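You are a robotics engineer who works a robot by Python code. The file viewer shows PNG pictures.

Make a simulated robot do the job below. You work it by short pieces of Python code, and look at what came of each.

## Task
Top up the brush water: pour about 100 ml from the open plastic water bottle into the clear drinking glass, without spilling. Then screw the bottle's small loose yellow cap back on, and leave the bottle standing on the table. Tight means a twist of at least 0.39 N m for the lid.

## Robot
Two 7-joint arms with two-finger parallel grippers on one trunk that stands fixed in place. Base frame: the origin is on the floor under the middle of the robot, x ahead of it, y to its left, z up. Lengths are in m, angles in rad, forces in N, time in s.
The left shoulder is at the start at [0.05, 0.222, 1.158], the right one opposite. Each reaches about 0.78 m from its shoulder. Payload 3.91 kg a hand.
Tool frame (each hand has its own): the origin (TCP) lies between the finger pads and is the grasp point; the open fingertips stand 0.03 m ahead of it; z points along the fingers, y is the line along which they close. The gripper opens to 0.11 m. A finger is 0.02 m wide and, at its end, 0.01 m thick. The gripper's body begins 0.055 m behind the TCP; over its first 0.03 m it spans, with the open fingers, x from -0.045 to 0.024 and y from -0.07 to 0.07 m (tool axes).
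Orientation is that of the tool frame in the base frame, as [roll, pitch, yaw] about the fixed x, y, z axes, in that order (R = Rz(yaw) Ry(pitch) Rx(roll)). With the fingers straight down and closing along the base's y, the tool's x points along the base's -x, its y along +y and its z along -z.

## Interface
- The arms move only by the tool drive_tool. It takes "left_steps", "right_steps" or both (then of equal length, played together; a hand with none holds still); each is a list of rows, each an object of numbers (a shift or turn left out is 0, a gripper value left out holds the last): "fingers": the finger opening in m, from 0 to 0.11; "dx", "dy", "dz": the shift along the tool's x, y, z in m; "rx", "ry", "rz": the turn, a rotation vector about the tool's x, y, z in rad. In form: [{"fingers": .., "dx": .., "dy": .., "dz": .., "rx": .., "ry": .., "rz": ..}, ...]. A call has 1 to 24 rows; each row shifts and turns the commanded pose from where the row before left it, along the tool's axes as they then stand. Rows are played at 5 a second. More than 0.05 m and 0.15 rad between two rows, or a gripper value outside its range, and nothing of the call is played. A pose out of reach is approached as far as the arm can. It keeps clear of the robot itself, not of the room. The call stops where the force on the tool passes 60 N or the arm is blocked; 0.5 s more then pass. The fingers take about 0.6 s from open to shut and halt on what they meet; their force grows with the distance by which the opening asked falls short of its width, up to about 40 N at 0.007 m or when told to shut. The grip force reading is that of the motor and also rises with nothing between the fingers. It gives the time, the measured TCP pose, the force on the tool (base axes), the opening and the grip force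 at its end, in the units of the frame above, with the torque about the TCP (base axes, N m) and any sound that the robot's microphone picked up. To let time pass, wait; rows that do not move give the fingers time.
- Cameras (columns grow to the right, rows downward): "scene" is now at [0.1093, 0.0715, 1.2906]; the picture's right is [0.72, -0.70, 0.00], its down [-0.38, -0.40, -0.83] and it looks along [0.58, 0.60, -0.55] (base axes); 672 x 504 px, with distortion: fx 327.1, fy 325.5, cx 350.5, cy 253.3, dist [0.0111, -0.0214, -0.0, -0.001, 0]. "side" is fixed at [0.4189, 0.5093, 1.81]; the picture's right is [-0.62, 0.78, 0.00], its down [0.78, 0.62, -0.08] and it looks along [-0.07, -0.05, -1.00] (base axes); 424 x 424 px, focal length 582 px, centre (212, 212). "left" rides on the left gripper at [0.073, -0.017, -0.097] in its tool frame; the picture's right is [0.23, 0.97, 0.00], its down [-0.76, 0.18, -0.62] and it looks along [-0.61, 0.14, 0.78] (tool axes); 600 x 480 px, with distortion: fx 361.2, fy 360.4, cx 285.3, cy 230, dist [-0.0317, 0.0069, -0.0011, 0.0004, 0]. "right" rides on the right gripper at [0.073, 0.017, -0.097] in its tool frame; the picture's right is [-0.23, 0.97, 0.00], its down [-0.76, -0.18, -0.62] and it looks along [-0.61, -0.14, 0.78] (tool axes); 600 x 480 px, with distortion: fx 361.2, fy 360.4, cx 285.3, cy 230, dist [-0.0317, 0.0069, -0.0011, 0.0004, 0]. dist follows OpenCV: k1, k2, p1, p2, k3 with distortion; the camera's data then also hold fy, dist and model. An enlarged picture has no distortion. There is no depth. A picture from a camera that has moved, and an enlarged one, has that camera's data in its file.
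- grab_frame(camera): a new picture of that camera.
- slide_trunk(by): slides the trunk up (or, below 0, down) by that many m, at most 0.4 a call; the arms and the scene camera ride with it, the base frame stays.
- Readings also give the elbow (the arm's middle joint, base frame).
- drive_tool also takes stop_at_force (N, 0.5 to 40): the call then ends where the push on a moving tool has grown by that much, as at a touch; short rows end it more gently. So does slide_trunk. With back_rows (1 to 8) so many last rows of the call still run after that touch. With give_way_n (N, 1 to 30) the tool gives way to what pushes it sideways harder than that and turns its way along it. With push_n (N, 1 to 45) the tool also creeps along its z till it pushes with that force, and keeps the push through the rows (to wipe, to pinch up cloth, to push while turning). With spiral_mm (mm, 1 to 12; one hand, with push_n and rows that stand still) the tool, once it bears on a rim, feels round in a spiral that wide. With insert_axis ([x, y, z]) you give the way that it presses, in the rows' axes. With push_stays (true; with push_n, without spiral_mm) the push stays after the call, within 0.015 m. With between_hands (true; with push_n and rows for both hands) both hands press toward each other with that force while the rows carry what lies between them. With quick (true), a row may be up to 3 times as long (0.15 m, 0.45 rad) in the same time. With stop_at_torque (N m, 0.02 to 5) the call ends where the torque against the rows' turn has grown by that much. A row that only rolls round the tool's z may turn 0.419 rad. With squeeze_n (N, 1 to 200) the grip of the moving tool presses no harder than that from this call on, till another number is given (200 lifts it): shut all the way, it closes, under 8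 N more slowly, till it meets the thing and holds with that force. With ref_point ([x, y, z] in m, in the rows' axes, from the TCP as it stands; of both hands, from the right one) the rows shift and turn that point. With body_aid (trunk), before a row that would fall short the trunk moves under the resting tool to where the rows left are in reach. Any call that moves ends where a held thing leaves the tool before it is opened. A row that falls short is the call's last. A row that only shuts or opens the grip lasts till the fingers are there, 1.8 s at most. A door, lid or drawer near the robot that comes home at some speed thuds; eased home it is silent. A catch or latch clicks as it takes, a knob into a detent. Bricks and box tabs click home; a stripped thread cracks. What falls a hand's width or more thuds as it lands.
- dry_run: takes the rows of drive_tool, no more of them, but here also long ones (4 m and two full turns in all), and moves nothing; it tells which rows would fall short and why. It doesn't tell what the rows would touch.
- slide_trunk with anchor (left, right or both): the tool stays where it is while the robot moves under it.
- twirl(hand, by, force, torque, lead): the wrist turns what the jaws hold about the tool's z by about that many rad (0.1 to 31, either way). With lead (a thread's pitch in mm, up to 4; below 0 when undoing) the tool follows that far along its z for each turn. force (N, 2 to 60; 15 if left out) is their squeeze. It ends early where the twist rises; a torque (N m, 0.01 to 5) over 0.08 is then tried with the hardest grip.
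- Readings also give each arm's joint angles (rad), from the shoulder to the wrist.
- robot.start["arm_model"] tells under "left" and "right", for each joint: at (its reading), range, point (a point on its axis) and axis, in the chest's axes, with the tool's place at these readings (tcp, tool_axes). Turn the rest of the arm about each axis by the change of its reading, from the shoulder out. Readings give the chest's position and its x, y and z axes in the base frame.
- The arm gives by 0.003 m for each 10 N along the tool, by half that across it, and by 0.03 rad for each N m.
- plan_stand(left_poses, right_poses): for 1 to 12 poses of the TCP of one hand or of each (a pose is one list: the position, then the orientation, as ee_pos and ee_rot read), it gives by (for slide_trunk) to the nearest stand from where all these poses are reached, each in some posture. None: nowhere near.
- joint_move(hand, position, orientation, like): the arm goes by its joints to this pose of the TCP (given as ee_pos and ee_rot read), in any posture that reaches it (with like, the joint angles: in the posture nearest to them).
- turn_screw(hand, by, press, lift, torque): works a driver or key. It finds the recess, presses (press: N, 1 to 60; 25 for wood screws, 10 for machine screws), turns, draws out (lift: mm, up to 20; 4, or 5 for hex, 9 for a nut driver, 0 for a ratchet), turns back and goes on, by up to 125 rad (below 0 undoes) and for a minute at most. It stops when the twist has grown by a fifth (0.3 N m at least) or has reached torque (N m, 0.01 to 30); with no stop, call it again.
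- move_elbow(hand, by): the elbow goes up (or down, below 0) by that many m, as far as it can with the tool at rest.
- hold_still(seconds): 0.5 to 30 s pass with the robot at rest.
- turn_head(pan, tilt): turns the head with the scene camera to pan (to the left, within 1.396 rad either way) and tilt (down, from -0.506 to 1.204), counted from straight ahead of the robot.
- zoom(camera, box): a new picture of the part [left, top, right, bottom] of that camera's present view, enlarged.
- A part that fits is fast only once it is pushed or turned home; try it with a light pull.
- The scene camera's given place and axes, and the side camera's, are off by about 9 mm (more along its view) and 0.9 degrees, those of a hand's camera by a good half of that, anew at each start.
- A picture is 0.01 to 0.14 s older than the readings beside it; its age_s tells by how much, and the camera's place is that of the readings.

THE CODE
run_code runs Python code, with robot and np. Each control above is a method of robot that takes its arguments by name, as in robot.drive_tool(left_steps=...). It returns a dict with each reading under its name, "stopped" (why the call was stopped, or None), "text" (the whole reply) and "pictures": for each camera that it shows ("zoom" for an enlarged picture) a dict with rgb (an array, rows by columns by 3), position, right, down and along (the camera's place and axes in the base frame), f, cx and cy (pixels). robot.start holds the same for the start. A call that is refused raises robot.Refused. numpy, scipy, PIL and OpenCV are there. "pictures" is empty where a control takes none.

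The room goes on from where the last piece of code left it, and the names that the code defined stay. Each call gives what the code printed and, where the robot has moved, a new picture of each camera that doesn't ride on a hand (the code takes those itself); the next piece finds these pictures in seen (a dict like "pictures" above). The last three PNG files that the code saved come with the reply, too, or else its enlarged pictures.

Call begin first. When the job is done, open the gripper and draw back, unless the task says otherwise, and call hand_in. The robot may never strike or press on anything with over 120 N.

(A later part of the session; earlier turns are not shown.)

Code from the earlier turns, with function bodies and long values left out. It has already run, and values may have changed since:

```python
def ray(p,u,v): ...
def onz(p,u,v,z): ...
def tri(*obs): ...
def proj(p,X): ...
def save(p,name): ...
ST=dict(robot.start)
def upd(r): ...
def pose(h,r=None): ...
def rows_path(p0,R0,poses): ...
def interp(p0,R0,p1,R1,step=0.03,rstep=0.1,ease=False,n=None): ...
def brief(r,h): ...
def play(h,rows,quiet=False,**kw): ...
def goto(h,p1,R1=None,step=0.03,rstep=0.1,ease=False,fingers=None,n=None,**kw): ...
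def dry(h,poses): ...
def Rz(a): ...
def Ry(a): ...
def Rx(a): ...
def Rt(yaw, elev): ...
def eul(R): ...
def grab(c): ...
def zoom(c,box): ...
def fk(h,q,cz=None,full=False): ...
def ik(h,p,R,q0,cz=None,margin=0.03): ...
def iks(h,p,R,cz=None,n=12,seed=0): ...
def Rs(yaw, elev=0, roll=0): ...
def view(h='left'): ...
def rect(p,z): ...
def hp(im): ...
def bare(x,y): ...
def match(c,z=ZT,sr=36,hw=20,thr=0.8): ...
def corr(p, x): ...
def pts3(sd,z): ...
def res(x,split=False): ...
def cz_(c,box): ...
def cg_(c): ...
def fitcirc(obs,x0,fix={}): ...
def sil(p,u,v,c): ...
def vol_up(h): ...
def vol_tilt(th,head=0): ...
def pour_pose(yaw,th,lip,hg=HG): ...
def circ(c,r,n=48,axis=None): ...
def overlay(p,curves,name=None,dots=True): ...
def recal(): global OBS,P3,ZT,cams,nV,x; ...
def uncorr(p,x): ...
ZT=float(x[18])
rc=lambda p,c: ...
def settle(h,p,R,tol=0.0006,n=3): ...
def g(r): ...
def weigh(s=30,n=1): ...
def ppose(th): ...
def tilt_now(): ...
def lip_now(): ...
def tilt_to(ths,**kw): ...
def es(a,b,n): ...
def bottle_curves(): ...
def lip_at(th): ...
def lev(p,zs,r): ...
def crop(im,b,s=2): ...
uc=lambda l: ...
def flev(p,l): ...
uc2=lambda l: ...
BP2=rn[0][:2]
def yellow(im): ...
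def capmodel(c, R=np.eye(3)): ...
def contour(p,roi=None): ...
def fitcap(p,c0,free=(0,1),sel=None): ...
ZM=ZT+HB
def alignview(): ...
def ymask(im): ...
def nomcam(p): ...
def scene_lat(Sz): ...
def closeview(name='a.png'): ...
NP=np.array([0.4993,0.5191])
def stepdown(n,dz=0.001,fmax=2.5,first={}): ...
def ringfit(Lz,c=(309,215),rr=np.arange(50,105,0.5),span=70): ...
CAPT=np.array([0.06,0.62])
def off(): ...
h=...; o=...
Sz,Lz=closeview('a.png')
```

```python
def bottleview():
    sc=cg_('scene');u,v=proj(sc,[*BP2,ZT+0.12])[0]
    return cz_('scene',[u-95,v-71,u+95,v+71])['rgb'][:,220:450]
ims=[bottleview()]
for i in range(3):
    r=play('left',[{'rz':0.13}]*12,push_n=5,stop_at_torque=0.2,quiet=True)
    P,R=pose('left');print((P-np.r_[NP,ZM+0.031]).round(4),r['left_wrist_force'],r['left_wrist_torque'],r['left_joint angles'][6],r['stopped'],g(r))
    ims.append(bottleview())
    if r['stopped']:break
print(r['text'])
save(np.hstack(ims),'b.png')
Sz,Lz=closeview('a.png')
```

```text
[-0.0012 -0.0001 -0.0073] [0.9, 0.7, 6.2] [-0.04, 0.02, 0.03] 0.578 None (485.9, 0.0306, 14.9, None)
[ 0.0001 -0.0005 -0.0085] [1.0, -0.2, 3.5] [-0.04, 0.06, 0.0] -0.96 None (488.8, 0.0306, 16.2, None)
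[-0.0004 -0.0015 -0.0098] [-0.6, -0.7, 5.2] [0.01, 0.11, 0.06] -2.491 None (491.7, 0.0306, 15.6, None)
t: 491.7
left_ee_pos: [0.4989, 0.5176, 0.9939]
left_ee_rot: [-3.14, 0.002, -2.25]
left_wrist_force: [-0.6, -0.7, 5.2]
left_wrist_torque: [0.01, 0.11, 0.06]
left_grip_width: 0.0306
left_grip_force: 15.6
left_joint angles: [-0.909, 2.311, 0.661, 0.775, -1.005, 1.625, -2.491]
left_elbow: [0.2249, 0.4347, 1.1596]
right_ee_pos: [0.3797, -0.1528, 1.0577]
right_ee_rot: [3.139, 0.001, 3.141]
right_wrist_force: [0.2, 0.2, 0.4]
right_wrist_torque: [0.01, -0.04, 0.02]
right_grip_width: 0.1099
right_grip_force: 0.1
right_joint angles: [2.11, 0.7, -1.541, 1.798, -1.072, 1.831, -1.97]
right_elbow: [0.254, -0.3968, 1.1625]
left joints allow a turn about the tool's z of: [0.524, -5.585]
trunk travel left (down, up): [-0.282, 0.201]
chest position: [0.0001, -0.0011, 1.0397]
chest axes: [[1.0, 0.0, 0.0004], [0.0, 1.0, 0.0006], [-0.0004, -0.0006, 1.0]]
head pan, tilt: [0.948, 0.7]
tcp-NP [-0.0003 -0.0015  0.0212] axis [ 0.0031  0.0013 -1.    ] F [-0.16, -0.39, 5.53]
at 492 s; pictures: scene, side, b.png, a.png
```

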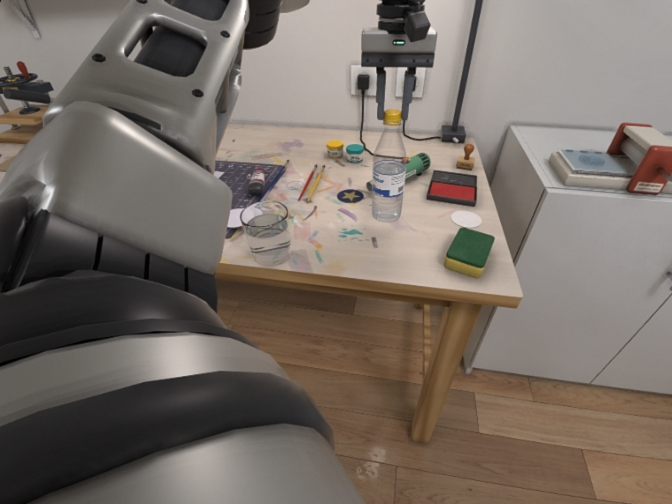

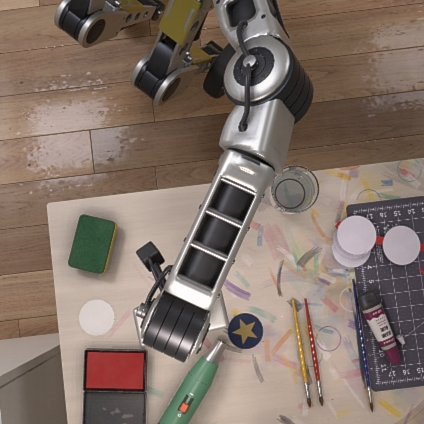

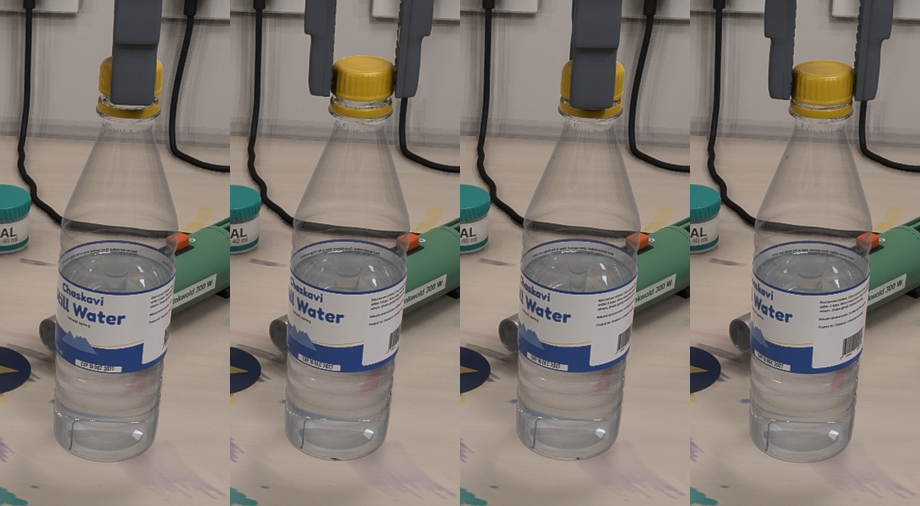

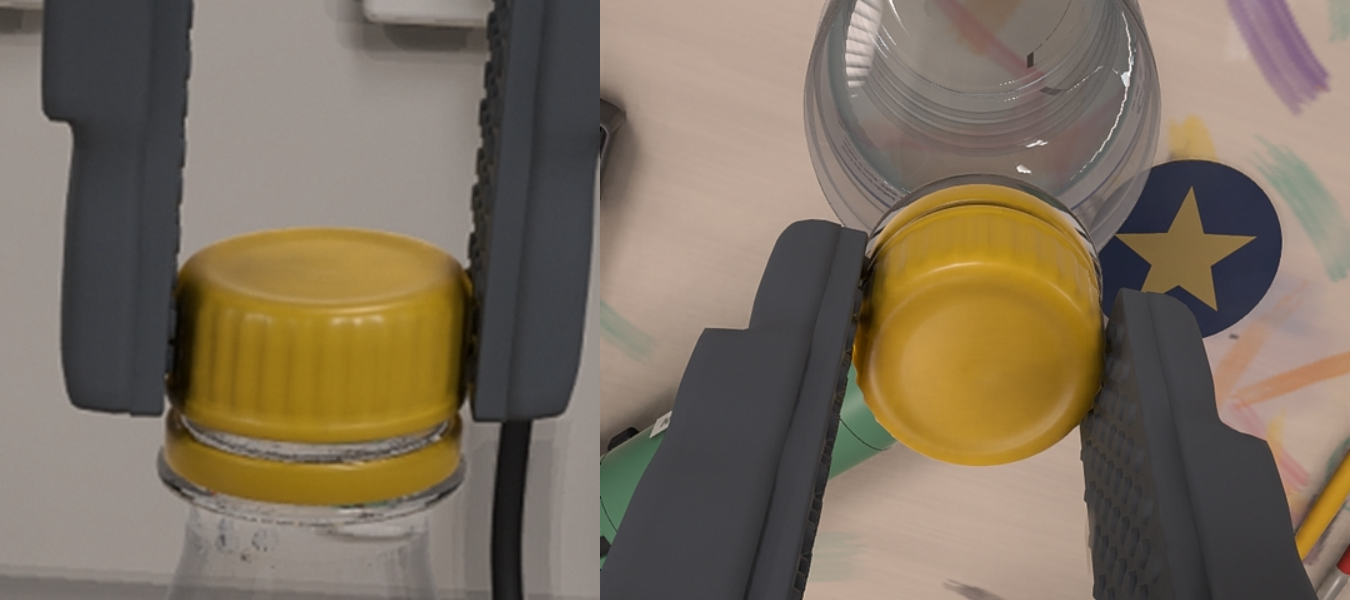

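```python
Pk,Rk=pose('left')
play('left',[{'dz':-0.002},{}],quiet=True)
play('left',[{'fingers':0.038},{},{'fingers':0.05},{}])
ims=[bottleview()]
play('left',[{'rz':-0.26}]*19)
P,R=pose('left');yaw_=np.degrees(np.arctan2(-R[1,0],-R[0,0]));print(yaw_)
goto('left',Pk,Rt(yaw_,90),n=2)
for i in range(5):
    o,h,f=off();print(o.round(2),round(h,1),f)
    if np.linalg.norm(o)<0.5:break
    play('left',[{'dx':0.8*o[0]/1000,'dy':0.8*o[1]/1000},{}],quiet=True)
Sz,Lz=closeview('a.png');ims.append(bottleview());save(np.hstack(ims),'b.png')
```

```text
left t 494.2 pos [0.4998, 0.5184, 0.9931] rot [3.138, 0.002, -2.252] F [0.3, -0.1, -0.6] T [0.0, 0.0, -0.01] w 0.0494 gf 0.1 q [-0.911, 2.313, 0.66, 0.771, -1.004, 1.625, -2.494] elbow [0.2248, 0.4337, 1.1566] chest z 1.0397 stopped None
left t 498.4 pos [0.4983, 0.5185, 0.9935] rot [3.142, -0.004, 2.689] F [-0.6, -0.6, 0.3] T [0.02, -0.01, 0.03] w 0.0494 gf 0.0 q [-0.82, 2.44, 0.241, 0.778, -0.649, 1.52, 2.347] elbow [0.2335, 0.4121, 1.1853] chest z 1.0402 stopped None
-25.931648889321636
left t 498.9 pos [0.5003, 0.5179, 0.9945] rot [-3.141, -0.001, 2.685] F [0.1, -0.6, 0.1] T [0.0, -0.01, 0.01] w 0.0494 gf 0.1 q [-0.822, 2.44, 0.243, 0.778, -0.646, 1.517, 2.346] elbow [0.2346, 0.4095, 1.1839] chest z 1.0403 stopped None
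[-2.51 -1.59] -9.2 [-0.22, 0.28, 0.13]
[-0.79 -0.64] -10.7 [-0.53, 0.07, -0.24]
[-0.22 -0.27] -9.7 [0.05, -0.06, -0.01]
tcp-NP [ 0.0017 -0.0045  0.0213] axis [ 0.002  -0.0028 -1.    ] F [0.2, -0.21, 0.09]
at 502 s; pictures: scene, side, a.png, b.png
```

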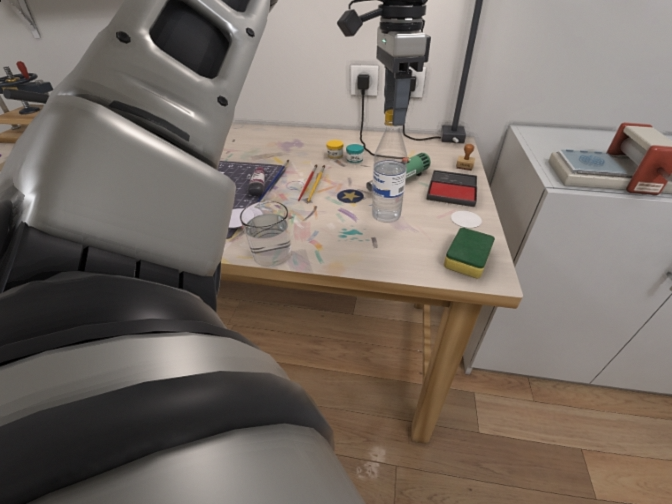

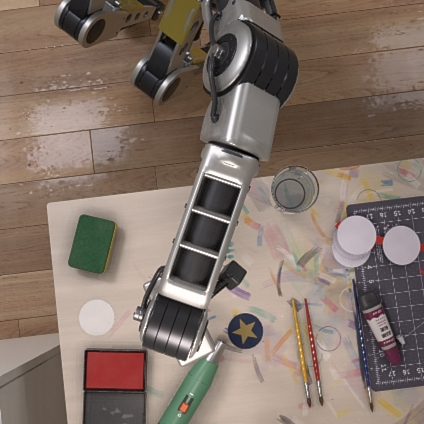

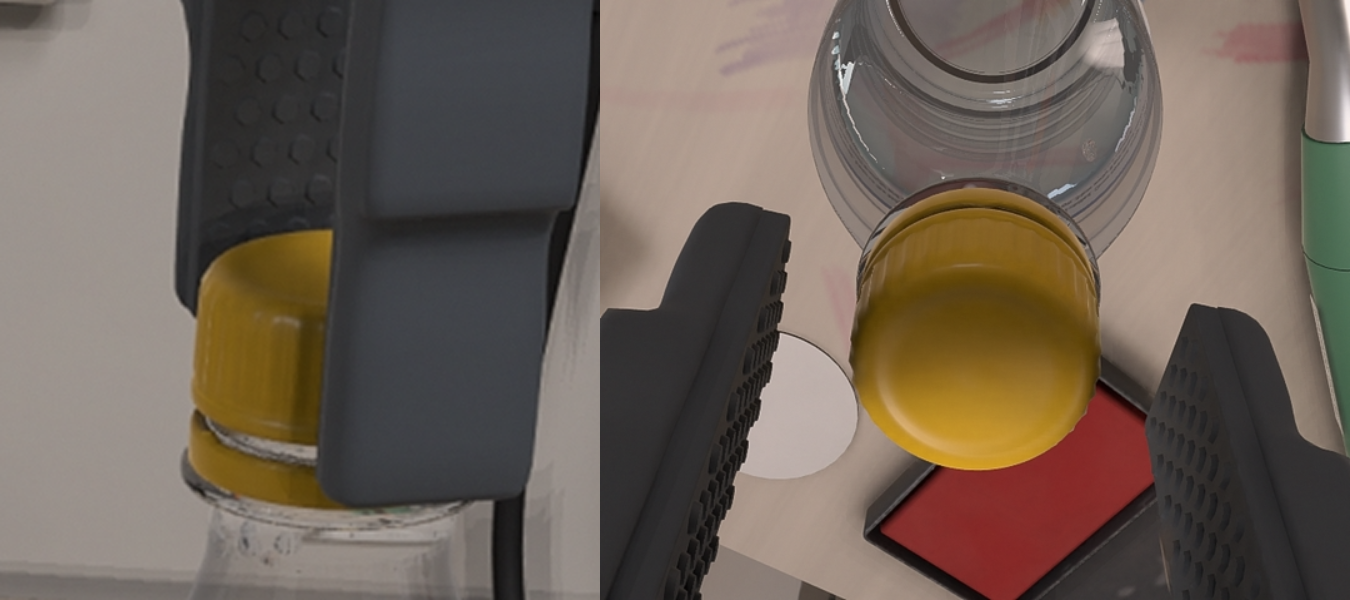

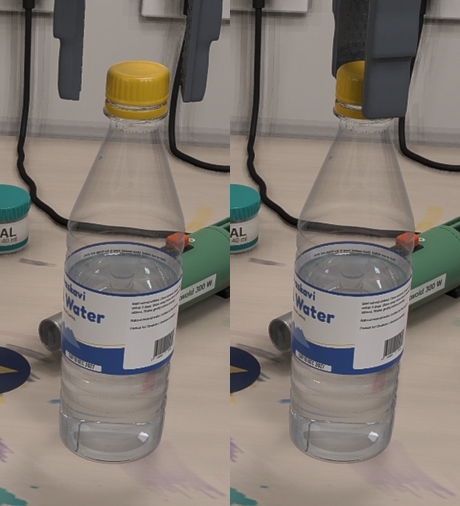

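```python
play('left',[{'fingers':0.038},{}],quiet=True)
play('left',[{'fingers':0.0},{},{},{}],squeeze_n=25)
ims=[bottleview()]
for i in range(4):
    r=play('left',[{'rz':0.12}]*10,push_n=6,stop_at_torque=0.2,quiet=True)
    P,R=pose('left');print((P-np.r_[NP,ZM+0.031]).round(4),r['left_wrist_force'],r['left_wrist_torque'],r['left_joint angles'][6],r['stopped'],g(r))
    ims.append(bottleview())
    if r['stopped']:break
save(np.hstack(ims),'b.png')
Sz,Lz=closeview('a.png')
```

```text
left t 504.8 pos [0.5009, 0.5145, 0.994] rot [-3.14, 0.003, 2.685] F [0.5, -0.3, -0.4] T [0.01, 0.0, -0.02] w 0.0304 gf 23.3 q [-0.822, 2.443, 0.244, 0.78, -0.642, 1.513, 2.351] elbow [0.2327, 0.4096, 1.1836] chest z 1.0402 stopped None
[ 0.0015 -0.005  -0.0099] [0.4, -0.9, 6.0] [0.0, 0.06, 0.0] 1.187 None (507.8, 0.0304, 23.4, None)
[ 0.0026 -0.0051 -0.0097] [0.1, 0.7, 7.1] [0.01, 0.05, 0.05] 0.023 None (510.2, 0.0304, 23.1, None)
[ 0.0018 -0.0036 -0.0102] [-0.8, 0.1, 5.7] [-0.02, 0.04, 0.04] -1.168 None (512.6, 0.0304, 22.9, None)
[ 0.0017 -0.0035 -0.0102] [-0.7, 2.0, 7.0] [0.07, 0.06, 0.05] -2.347 None (515.0, 0.0304, 23.2, None)
tcp-NP [ 0.0014 -0.0036  0.0207] axis [ 0.0015  0.0014 -1.    ] F [0.11, 0.81, 6.02]
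at 516 s; pictures: scene, side, b.png, a.png
```

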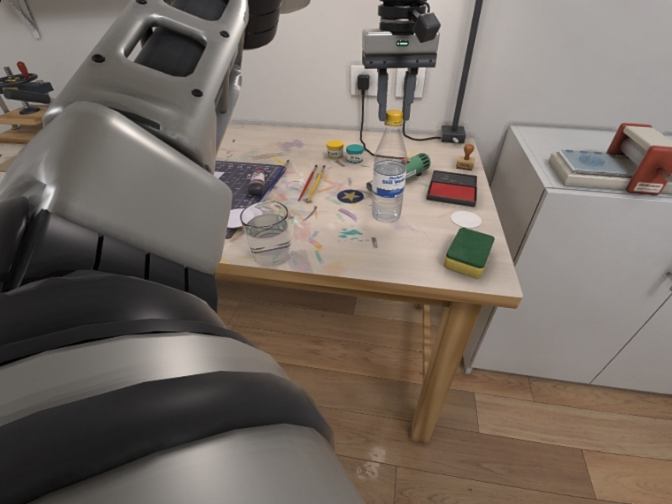

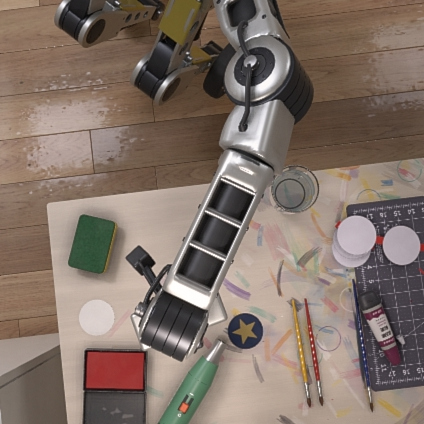

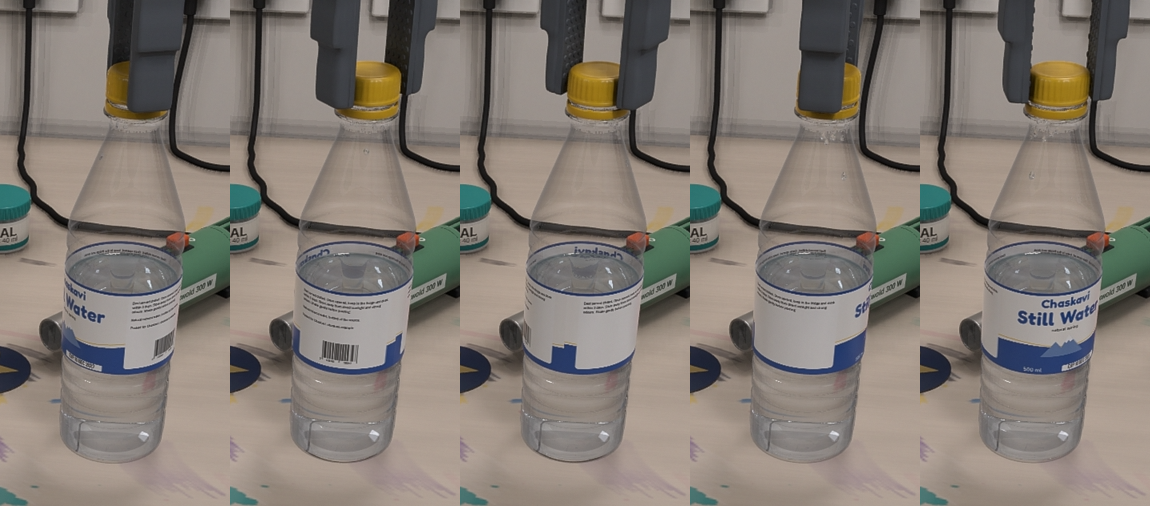

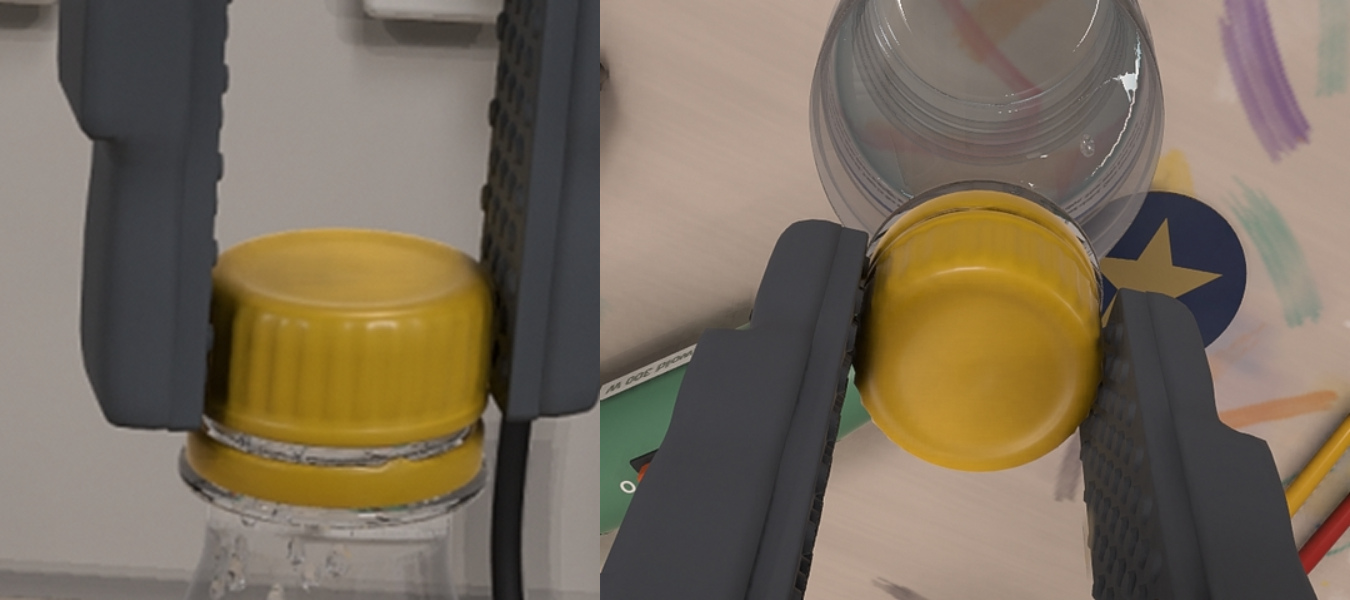

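```python
print(ST['right_joint angles'])
for p,yaw in (([0.47,0.26,0.89],65),([0.45,0.22,0.89],65),([0.46,0.18,0.89],60)):
    print(p,yaw,'left',ik('left',np.array([p[0],p[1],p[2]+0.148]),Rt(57,90),np.array(ST['left_joint angles'])))
    for nm,R in(('top',Rs(yaw)),):
        for q in iks('right',p,R,n=8):print('  ',nm,q.round(2),fk('right',q,full=True)[2][3].round(2))
```

```text
[2.108, 0.7, -1.541, 1.798, -1.072, 1.831, -1.97]
[0.47, 0.26, 0.89] 65 left (array([-0.6477,  2.5066,  0.7552,  1.4686, -0.8616,  1.5218, -1.6356]), np.float64(8.72486446166144e-05))
   top [ 1.53 -0.13 -2.05  1.34 -0.85 -0.57 -0.57] [ 0.34 -0.17  1.02]
   top [ 1.02 -0.05 -1.4   1.34 -0.34 -0.2  -1.82] [ 0.3  -0.19  0.89]
   top [ 0.68 -0.19 -0.96  1.34 -2.37  0.31 -0.29] [ 0.24 -0.15  0.82]
   top [ 1.02 -0.05 -1.4   1.34 -0.35 -0.2  -1.81] [ 0.3  -0.19  0.89]
[0.45, 0.22, 0.89] 65 left (array([-0.628 ,  2.5356,  0.8056,  1.5739, -0.8408,  1.494 , -1.5077]), np.float64(9.423180513140705e-05))
   top [ 1.52  0.02 -2.02  1.56 -0.82 -0.61 -0.7 ] [ 0.35 -0.21  1.02]
   top [ 0.98  0.1  -1.39  1.56 -0.27 -0.26 -1.91] [ 0.3  -0.23  0.88]
   top [ 0.6  -0.07 -0.94  1.56 -2.45  0.38 -0.21] [ 0.23 -0.19  0.8 ]
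   top [ 0.3  -0.37 -0.57  1.56 -2.33  0.69 -0.83] [ 0.15 -0.1   0.78]
[0.46, 0.18, 0.89] 60 left (array([-0.8741,  2.5356,  1.1716,  1.5159, -1.0172,  1.6383, -1.3332]), np.float64(0.00015090010704597897))
   top [ 1.55  0.12 -2.06  1.67 -0.74 -0.7  -0.77] [ 0.35 -0.24  1.03]
   top [ 0.22 -0.37 -0.48  1.67 -2.4   0.74 -0.83] [ 0.13 -0.11  0.78]
   top [ 0.52 -0.   -0.87  1.67 -2.57  0.43 -0.13] [ 0.21 -0.21  0.79]
   top [ 0.94  0.2  -1.36  1.67 -0.28 -0.34 -1.92] [ 0.29 -0.26  0.87]
at 516 s; pictures: none, as the robot has not moved
```

```python
P,R=pose('left')
HP=np.array([0.46,0.275]);YR=68
AR=np.array([np.cos(np.radians(YR)),np.sin(np.radians(YR)),0])
dry('left',[(P+[0,0,0.06],R),([*HP,P[2]+0.06],R)])
zr=ZT+0.06+0.087
qr,e=ik('right',np.r_[HP,zr],Rs(YR),np.array([1.53,-0.13,-2.05,1.34,-0.85,-0.57,-0.57]));print(qr,e)
prr=np.r_[HP,zr]-0.14*AR
qp,e=ik('right',prr,Rs(YR),qr);print(qp,e,prr)
q0=np.array(ST['right_joint angles'])
for s in np.linspace(0,1,7):
    P_,T,pts_=fk('right',q0+(qp-q0)*s,full=True);print(P_.round(3),T[:,2].round(2),pts_[3].round(2))
```

```text
every row is in reach
[ 1.5525 -0.1525 -2.0205  1.3288 -0.8838 -0.5134 -0.5298] 1.3736824209283565e-05
[ 1.6577  0.2452 -2.133   1.9158 -0.8745 -0.71   -0.669 ] 5.29247110956804e-05 [0.4076 0.1452 0.9059]
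[ 0.38  -0.151  1.057] [-0.  0. -1.] [ 0.26 -0.4   1.16]
[ 0.395 -0.065  1.008] [-0.01  0.29 -0.96] [ 0.28 -0.38  1.15]
[0.399 0.012 0.971] [-0.03  0.55 -0.83] [ 0.3  -0.36  1.14]
[0.4   0.075 0.947] [-0.    0.76 -0.65] [ 0.31 -0.34  1.12]
[0.401 0.119 0.93 ] [ 0.07  0.9  -0.43] [ 0.33 -0.32  1.1 ]
[0.404 0.143 0.918] [ 0.2   0.96 -0.2 ] [ 0.34 -0.3   1.08]
[0.408 0.145 0.906] [0.37 0.93 0.  ] [ 0.34 -0.28  1.06]
at 516 s; pictures: scene, side
```

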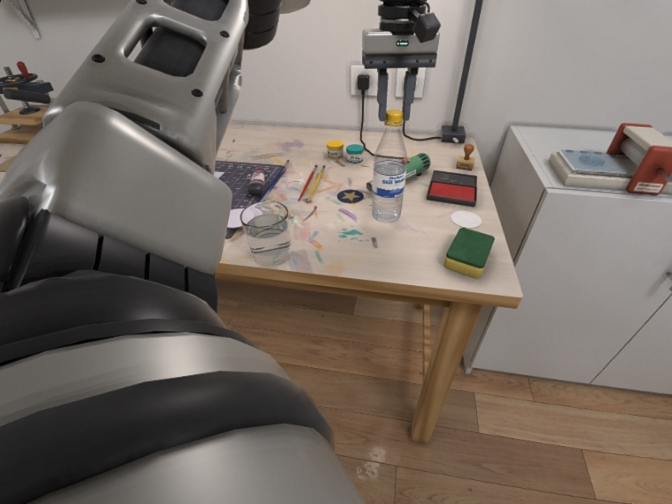

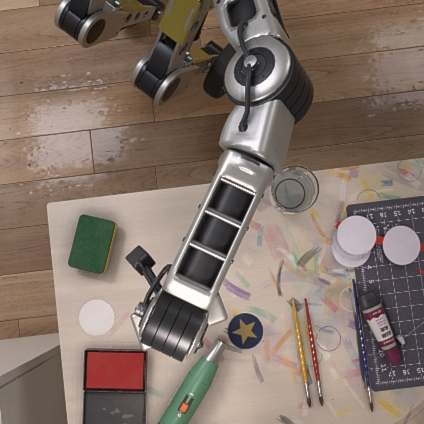

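```python
stepdown(1,-0.0025)
r=upd(robot.joint_move(hand='right',position=[float(v) for v in prr],orientation=eul(Rs(YR)@Ry(-0.0005)),like=[float(v) for v in qp]));brief(r,'right');brief(r,'left')
dry('right',[(np.r_[HP,zr],Rs(YR))])
r=upd(robot.turn_head(pan=0.7,tilt=0.45))
save(grab('right'),'a.png')
```

```text
[ 0.0014 -0.0034 -0.0102] [0.35, 0.63, 1.02] [0.02, -0.05, -0.02] None
right t 520.3 pos [0.4076, 0.1456, 0.9048] rot [-0.29, -1.57, -1.662] F [0.0, 0.5, 0.7] T [0.04, 0.0, 0.03] w 0.1099 gf 0.1 q [1.592, 0.278, -2.075, 1.908, -0.888, -0.66, -0.723] elbow [0.3424, -0.2864, 1.0417] chest z 1.043 stopped None
left t 520.3 pos [0.5008, 0.5158, 0.9934] rot [-3.138, 0.001, -2.116] F [0.3, 0.4, -0.6] T [0.0, 0.02, 0.03] w 0.0304 gf 22.6 q [-0.908, 2.309, 0.661, 0.791, -1.004, 1.616, -2.344] elbow [0.2238, 0.4317, 1.1594] chest z 1.043 stopped None
every row is in reach
at 521 s; pictures: scene, side, a.png
```

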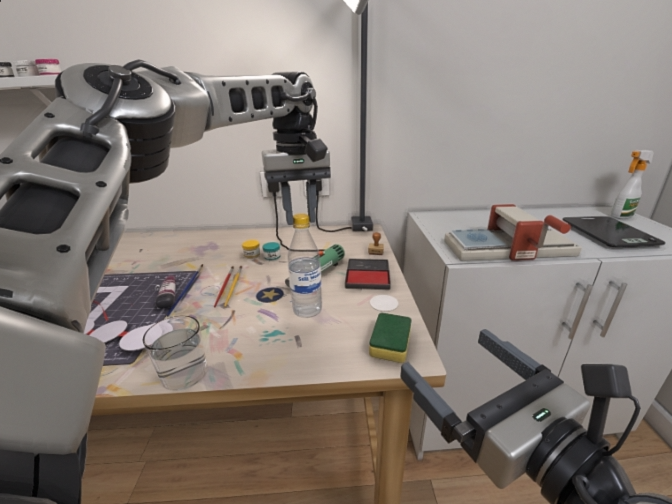

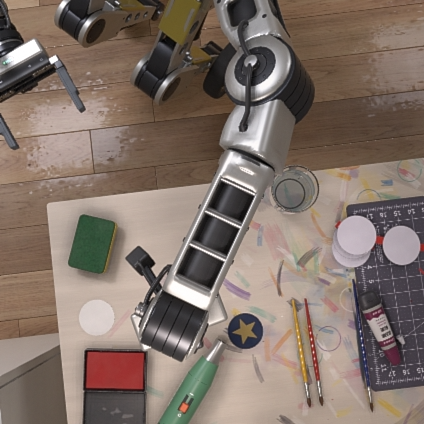

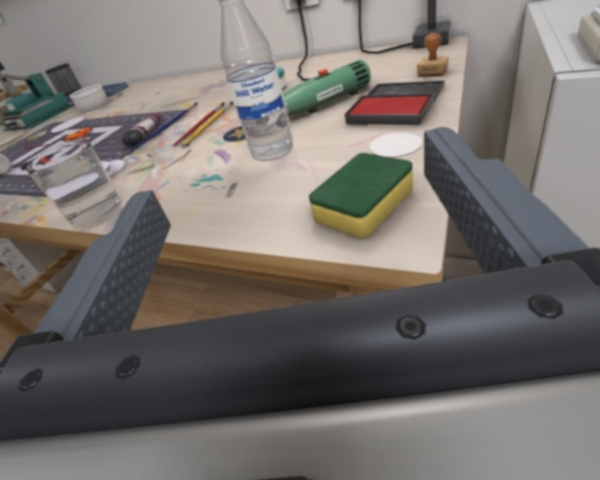

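```python
play('left',[{'fingers':0.0},{},{},{}],squeeze_n=200)
print(g(upd(robot.hold_still(seconds=2))),ST['left_mean force'])
PS,RS=pose('left');print(PS)
for dz in (0.004,0.008,0.014):
    goto('left',PS+[0,0,dz],RS,n=4,ease=True,quiet=True)
    r=upd(robot.hold_still(seconds=2));print(g(r),r['left_ee_pos'],r['left_mean force'])
    if r['left_grip_force']<15:break
save(bottleview(),'b.png')
```

```text
left t 522.3 pos [0.5009, 0.5157, 0.9935] rot [-3.138, 0.002, -2.116] F [-0.6, 0.6, 0.9] T [-0.02, -0.03, 0.0] w 0.03 gf 38.9 q [-0.908, 2.309, 0.661, 0.792, -1.004, 1.614, -2.344] elbow [0.2219, 0.432, 1.1621] chest z 1.0431 stopped None
(524.3, 0.03, 39.1, None) [0.21, 0.37, 0.05]
[0.5008 0.5157 0.9934]
(527.3, 0.03, 38.7, None) [0.5035, 0.5151, 0.9957] [-0.04, -0.01, -3.3]
(530.4, 0.03, 39.3, None) [0.501, 0.5157, 1.0023] [-0.16, 0.2, -3.34]
(533.4, 0.03, 39.2, None) [0.4979, 0.5165, 1.0081] [0.03, -0.08, -3.14]
at 533 s; pictures: scene, side, b.png
```

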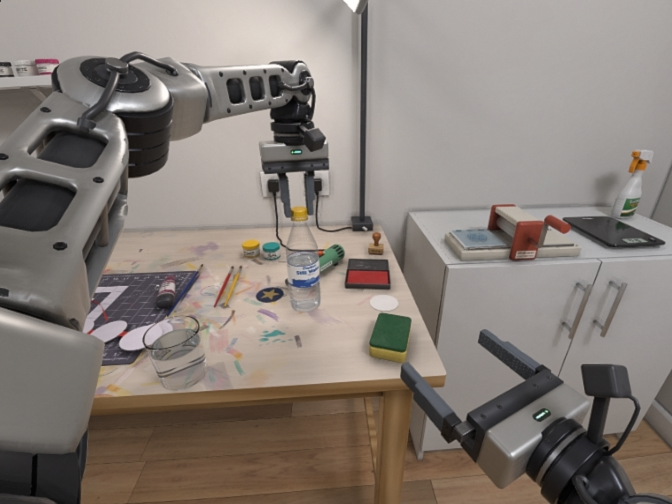

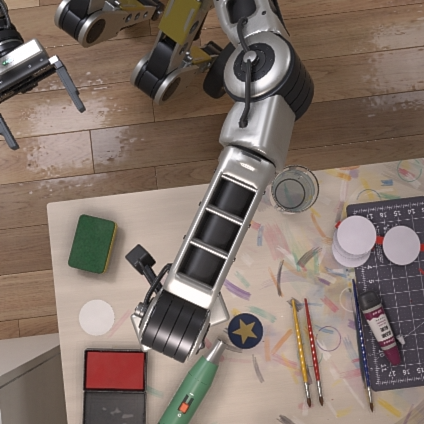

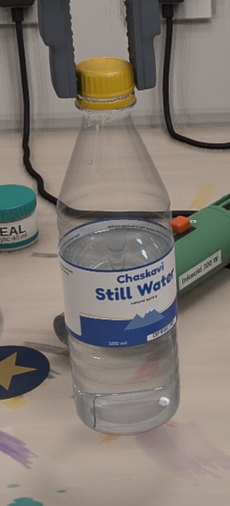

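```python
play('left',[{'rz':-0.164}]*24)
goto('left',PS+[0,0,0.06],Rt(283,90),n=10,ease=True)
dry('left',[([*HP,PS[2]+0.06],Rt(283,90))])
goto('left',[*HP,PS[2]+0.06],Rt(283,90),n=24,ease=True)
r=upd(robot.hold_still(seconds=2));print(r['left_mean force'],[l for l in r['text'].split('\n') if 'allow' in l])
r=upd(robot.turn_head(pan=0.45,tilt=0.5))
P,R=pose('left');base=P+R[:,2]*(PS[2]-ZT);print(P,R[:,2],base)
cur=[circ(base,0.031),circ(base+[0,0,0.1106],0.0325),circ(base+[0,0,0.0622],0.0325),circ(base+[0,0,0.198],0.016)]
overlay(cg_('right'),cur,'a.png')
sc=cg_('scene');u,v=proj(sc,base+[0,0,0.11])[0]
overlay(cz_('scene',[u-150,v-112,u+150,v+112]),cur,'b.png')
```

```text
left t 538.7 pos [0.499, 0.5157, 1.0097] rot [3.14, -0.001, 1.823] F [1.0, -0.1, -3.8] T [0.0, -0.01, -0.01] w 0.03 gf 38.7 q [-0.803, 2.45, 0.246, 0.761, -0.649, 1.55, 1.484] elbow [0.2311, 0.4088, 1.1858] chest z 1.0422 stopped None
left t 541.1 pos [0.5008, 0.5165, 1.0523] rot [3.139, 0.003, 1.792] F [0.3, 0.5, -4.3] T [0.0, -0.02, -0.03] w 0.03 gf 39.0 q [-0.845, 2.51, 0.269, 0.553, -0.62, 1.7, 1.389] elbow [0.2433, 0.3929, 1.1899] chest z 1.0423 stopped None
every row is in reach
left t 546.3 pos [0.4605, 0.2731, 1.0524] rot [3.14, -0.001, 1.8] F [0.4, -0.3, -3.3] T [-0.01, 0.02, 0.02] w 0.03 gf 39.1 q [-0.627, 2.45, 0.798, 1.478, -0.897, 1.585, 2.314] elbow [0.2002, 0.3987, 1.223] chest z 1.0402 stopped None
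[-0.04, -0.03, -3.26] []
[0.4605 0.2733 1.0524] [ 0.0013  0.0013 -1.    ] [0.4608 0.2736 0.8179]
at 549 s; pictures: scene, side, a.png, b.png
```

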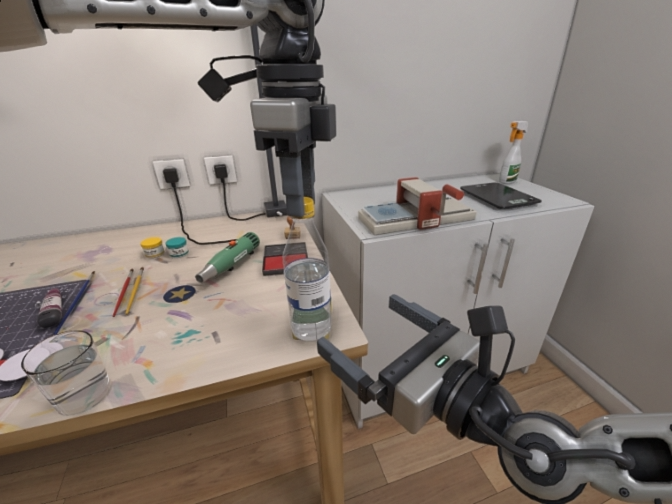

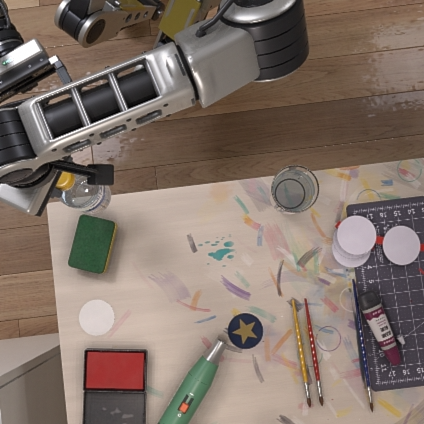

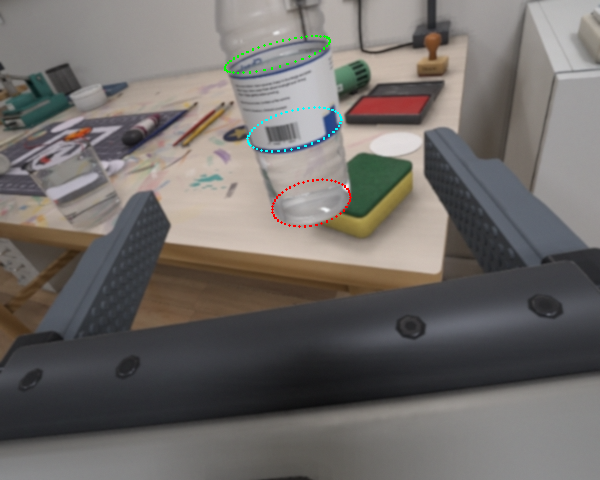

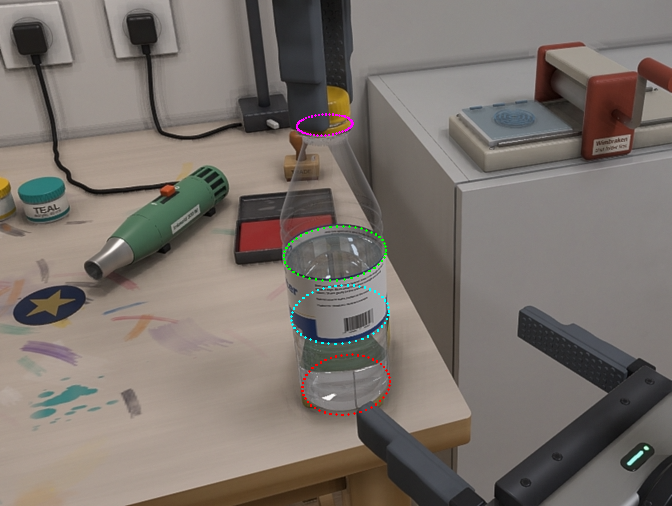

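```python
GR=base+[0,0,0.087]
goto('right',GR-0.06*AR,Rs(YR),ease=True,step=0.02)
goto('right',GR,Rs(YR),ease=True,step=0.012,stop_at_force=5)
play('right',[{'fingers':0.08},{},{},{},{}])
P,R=pose('left');base=P+R[:,2]*(PS[2]-ZT);Pr,Rr=pose('right');print('bottle in right tool',Rr.T@(base+[0,0,0.087]-Pr))
cur=[circ(base,0.031),circ(base+[0,0,0.1106],0.0325),circ(base+[0,0,0.0622],0.0325)]
overlay(cg_('right'),cur,'a.png')
sc=cg_('scene');u,v=proj(sc,base+[0,0,0.11])[0]
overlay(cz_('scene',[u-150,v-112,u+150,v+112]),cur,'b.png')
```

```text
right t 551.1 pos [0.439, 0.2181, 0.9052] rot [-2.281, -1.565, 0.326] F [0.1, -1.2, -0.1] T [-0.01, -0.02, -0.01] w 0.1099 gf 0.1 q [1.566, 0.047, -2.009, 1.616, -0.822, -0.576, -0.682] elbow [0.3487, -0.2179, 1.0289] chest z 1.0386 stopped None
right t 554.0 pos [0.459, 0.2729, 0.9056] rot [-2.504, -1.57, 0.545] F [-0.3, 0.2, 0.7] T [0.01, -0.02, 0.04] w 0.1099 gf 0.1 q [1.504, -0.127, -1.962, 1.337, -0.88, -0.476, -0.609] elbow [0.3417, -0.1655, 1.0155] chest z 1.0418 stopped None
right t 555.4 pos [0.4593, 0.2728, 0.9051] rot [0.993, -1.568, -2.953] F [-0.7, -0.5, 0.4] T [-0.02, 0.0, 0.04] w 0.08 gf 0.1 q [1.499, -0.126, -1.962, 1.333, -0.888, -0.478, -0.607] elbow [0.3431, -0.1651, 1.0146] chest z 1.0418 stopped None
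bottle in right tool [-0.0004  0.0011  0.0015]
at 555 s; pictures: scene, side, a.png, b.png
```

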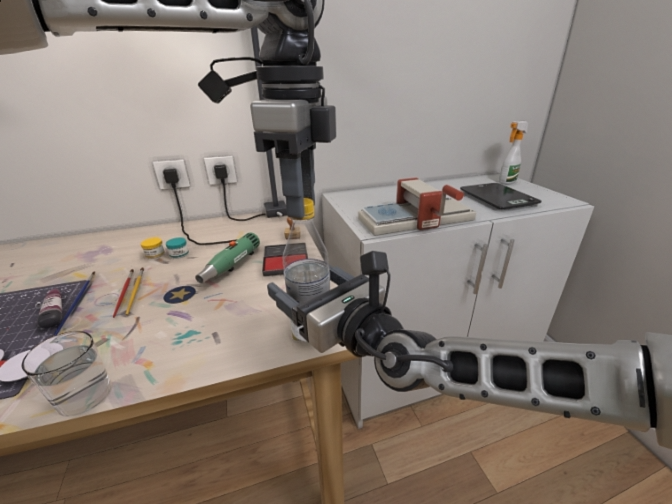

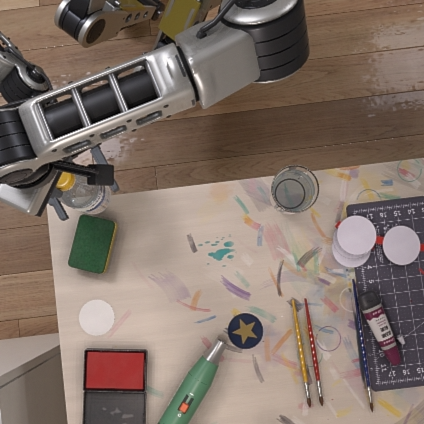

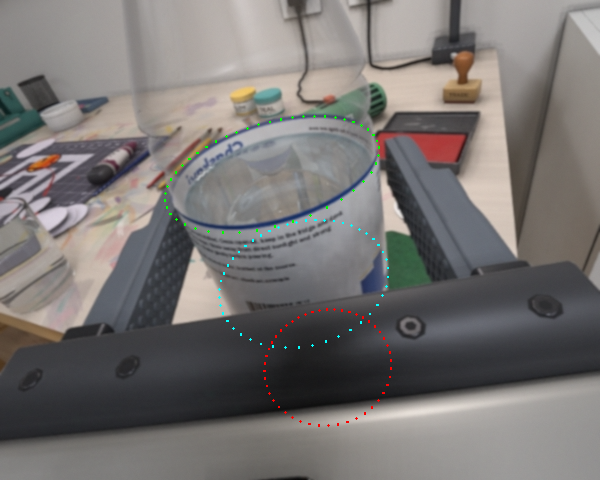

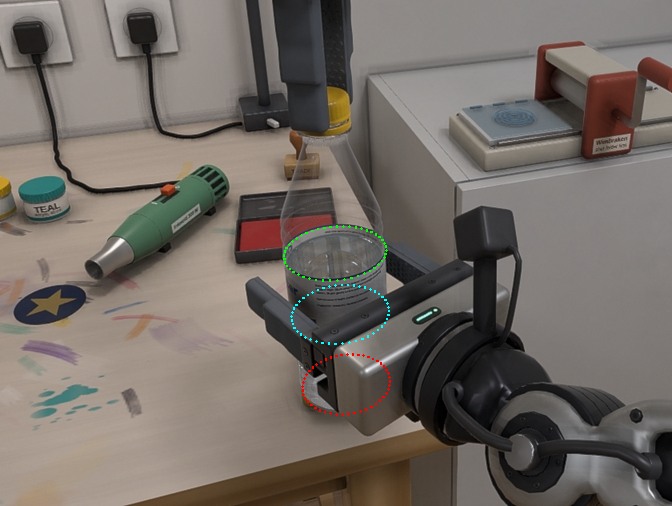

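```python
play('right',[{'dy':0.0008,'dz':0.001,'fingers':0.072},{},{}],quiet=True)
play('right',[{'fingers':0.0},{},{},{},{}],squeeze_n=25)
def tq(n=6):
    L=[];Rr=[]
    for i in range(n):
        r=upd(robot.hold_still(seconds=0.5));L.append(r['left_wrist_torque']+r['left_mean force']);Rr.append(r['right_wrist_torque']+r['right_mean force'])
    print('  L T,F',np.mean(L,0).round(2),' R T,F',np.mean(Rr,0).round(2),'q7',r['left_joint angles'][6],'z',r['left_ee_pos'][2],'grips',r['left_grip_force'],r['right_grip_force'],r['right_grip_width']);return np.mean(L,0)
def capview():
    P,R=pose('left');sc=cg_('scene');u,v=proj(sc,P+[0,0,-0.028])[0]
    return cz_('scene',[u-56,v-42,u+56,v+42])['rgb'][53:453,136:536]
tq()
ims=[capview()];lab=[grab('right')['rgb']]
for i in range(3):
    r=play('left',[{'rz':0.05,'dz':0.05*0.003/6.283}]*16,stop_at_torque=0.2,quiet=True);print(r['stopped'],[l for l in r['text'].split('\n') if 'sound' in l or 'hear' in l])
    T=tq();ims.append(capview())
    if r['stopped'] or abs(T[2])>0.2:break
lab.append(grab('right')['rgb'])
save(np.hstack(ims),'a.png');save(np.hstack(lab),'b.png')
```

```text
right t 557.7 pos [0.4615, 0.2731, 0.9056] rot [-1.908, -1.571, -0.05] F [-0.4, 0.3, 0.1] T [0.03, -0.03, 0.02] w 0.0605 gf 21.2 q [1.496, -0.126, -1.957, 1.328, -0.899, -0.471, -0.6] elbow [0.3414, -0.1665, 1.0099] chest z 1.0418 stopped None
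  L T,F [-0.02 -0.06 -0.01  0.7  -0.11 -2.42]  R T,F [ 0.01 -0.04  0.02 -0.66  0.21 -0.01] q7 2.318 z 1.0525 grips 39.2 21.3 0.0604
stopped in row 3 (left hand): the torque grew by the amount asked; the commanded pose is now the measured one []
  L T,F [ 0.01 -0.01 -0.23 -0.15 -0.   -2.89]  R T,F [ 0.    0.06  0.23  0.12 -0.07  0.08] q7 2.26 z 1.0523 grips 38.8 20.8 0.0606
at 565 s; pictures: scene, side, a.png, b.png
```

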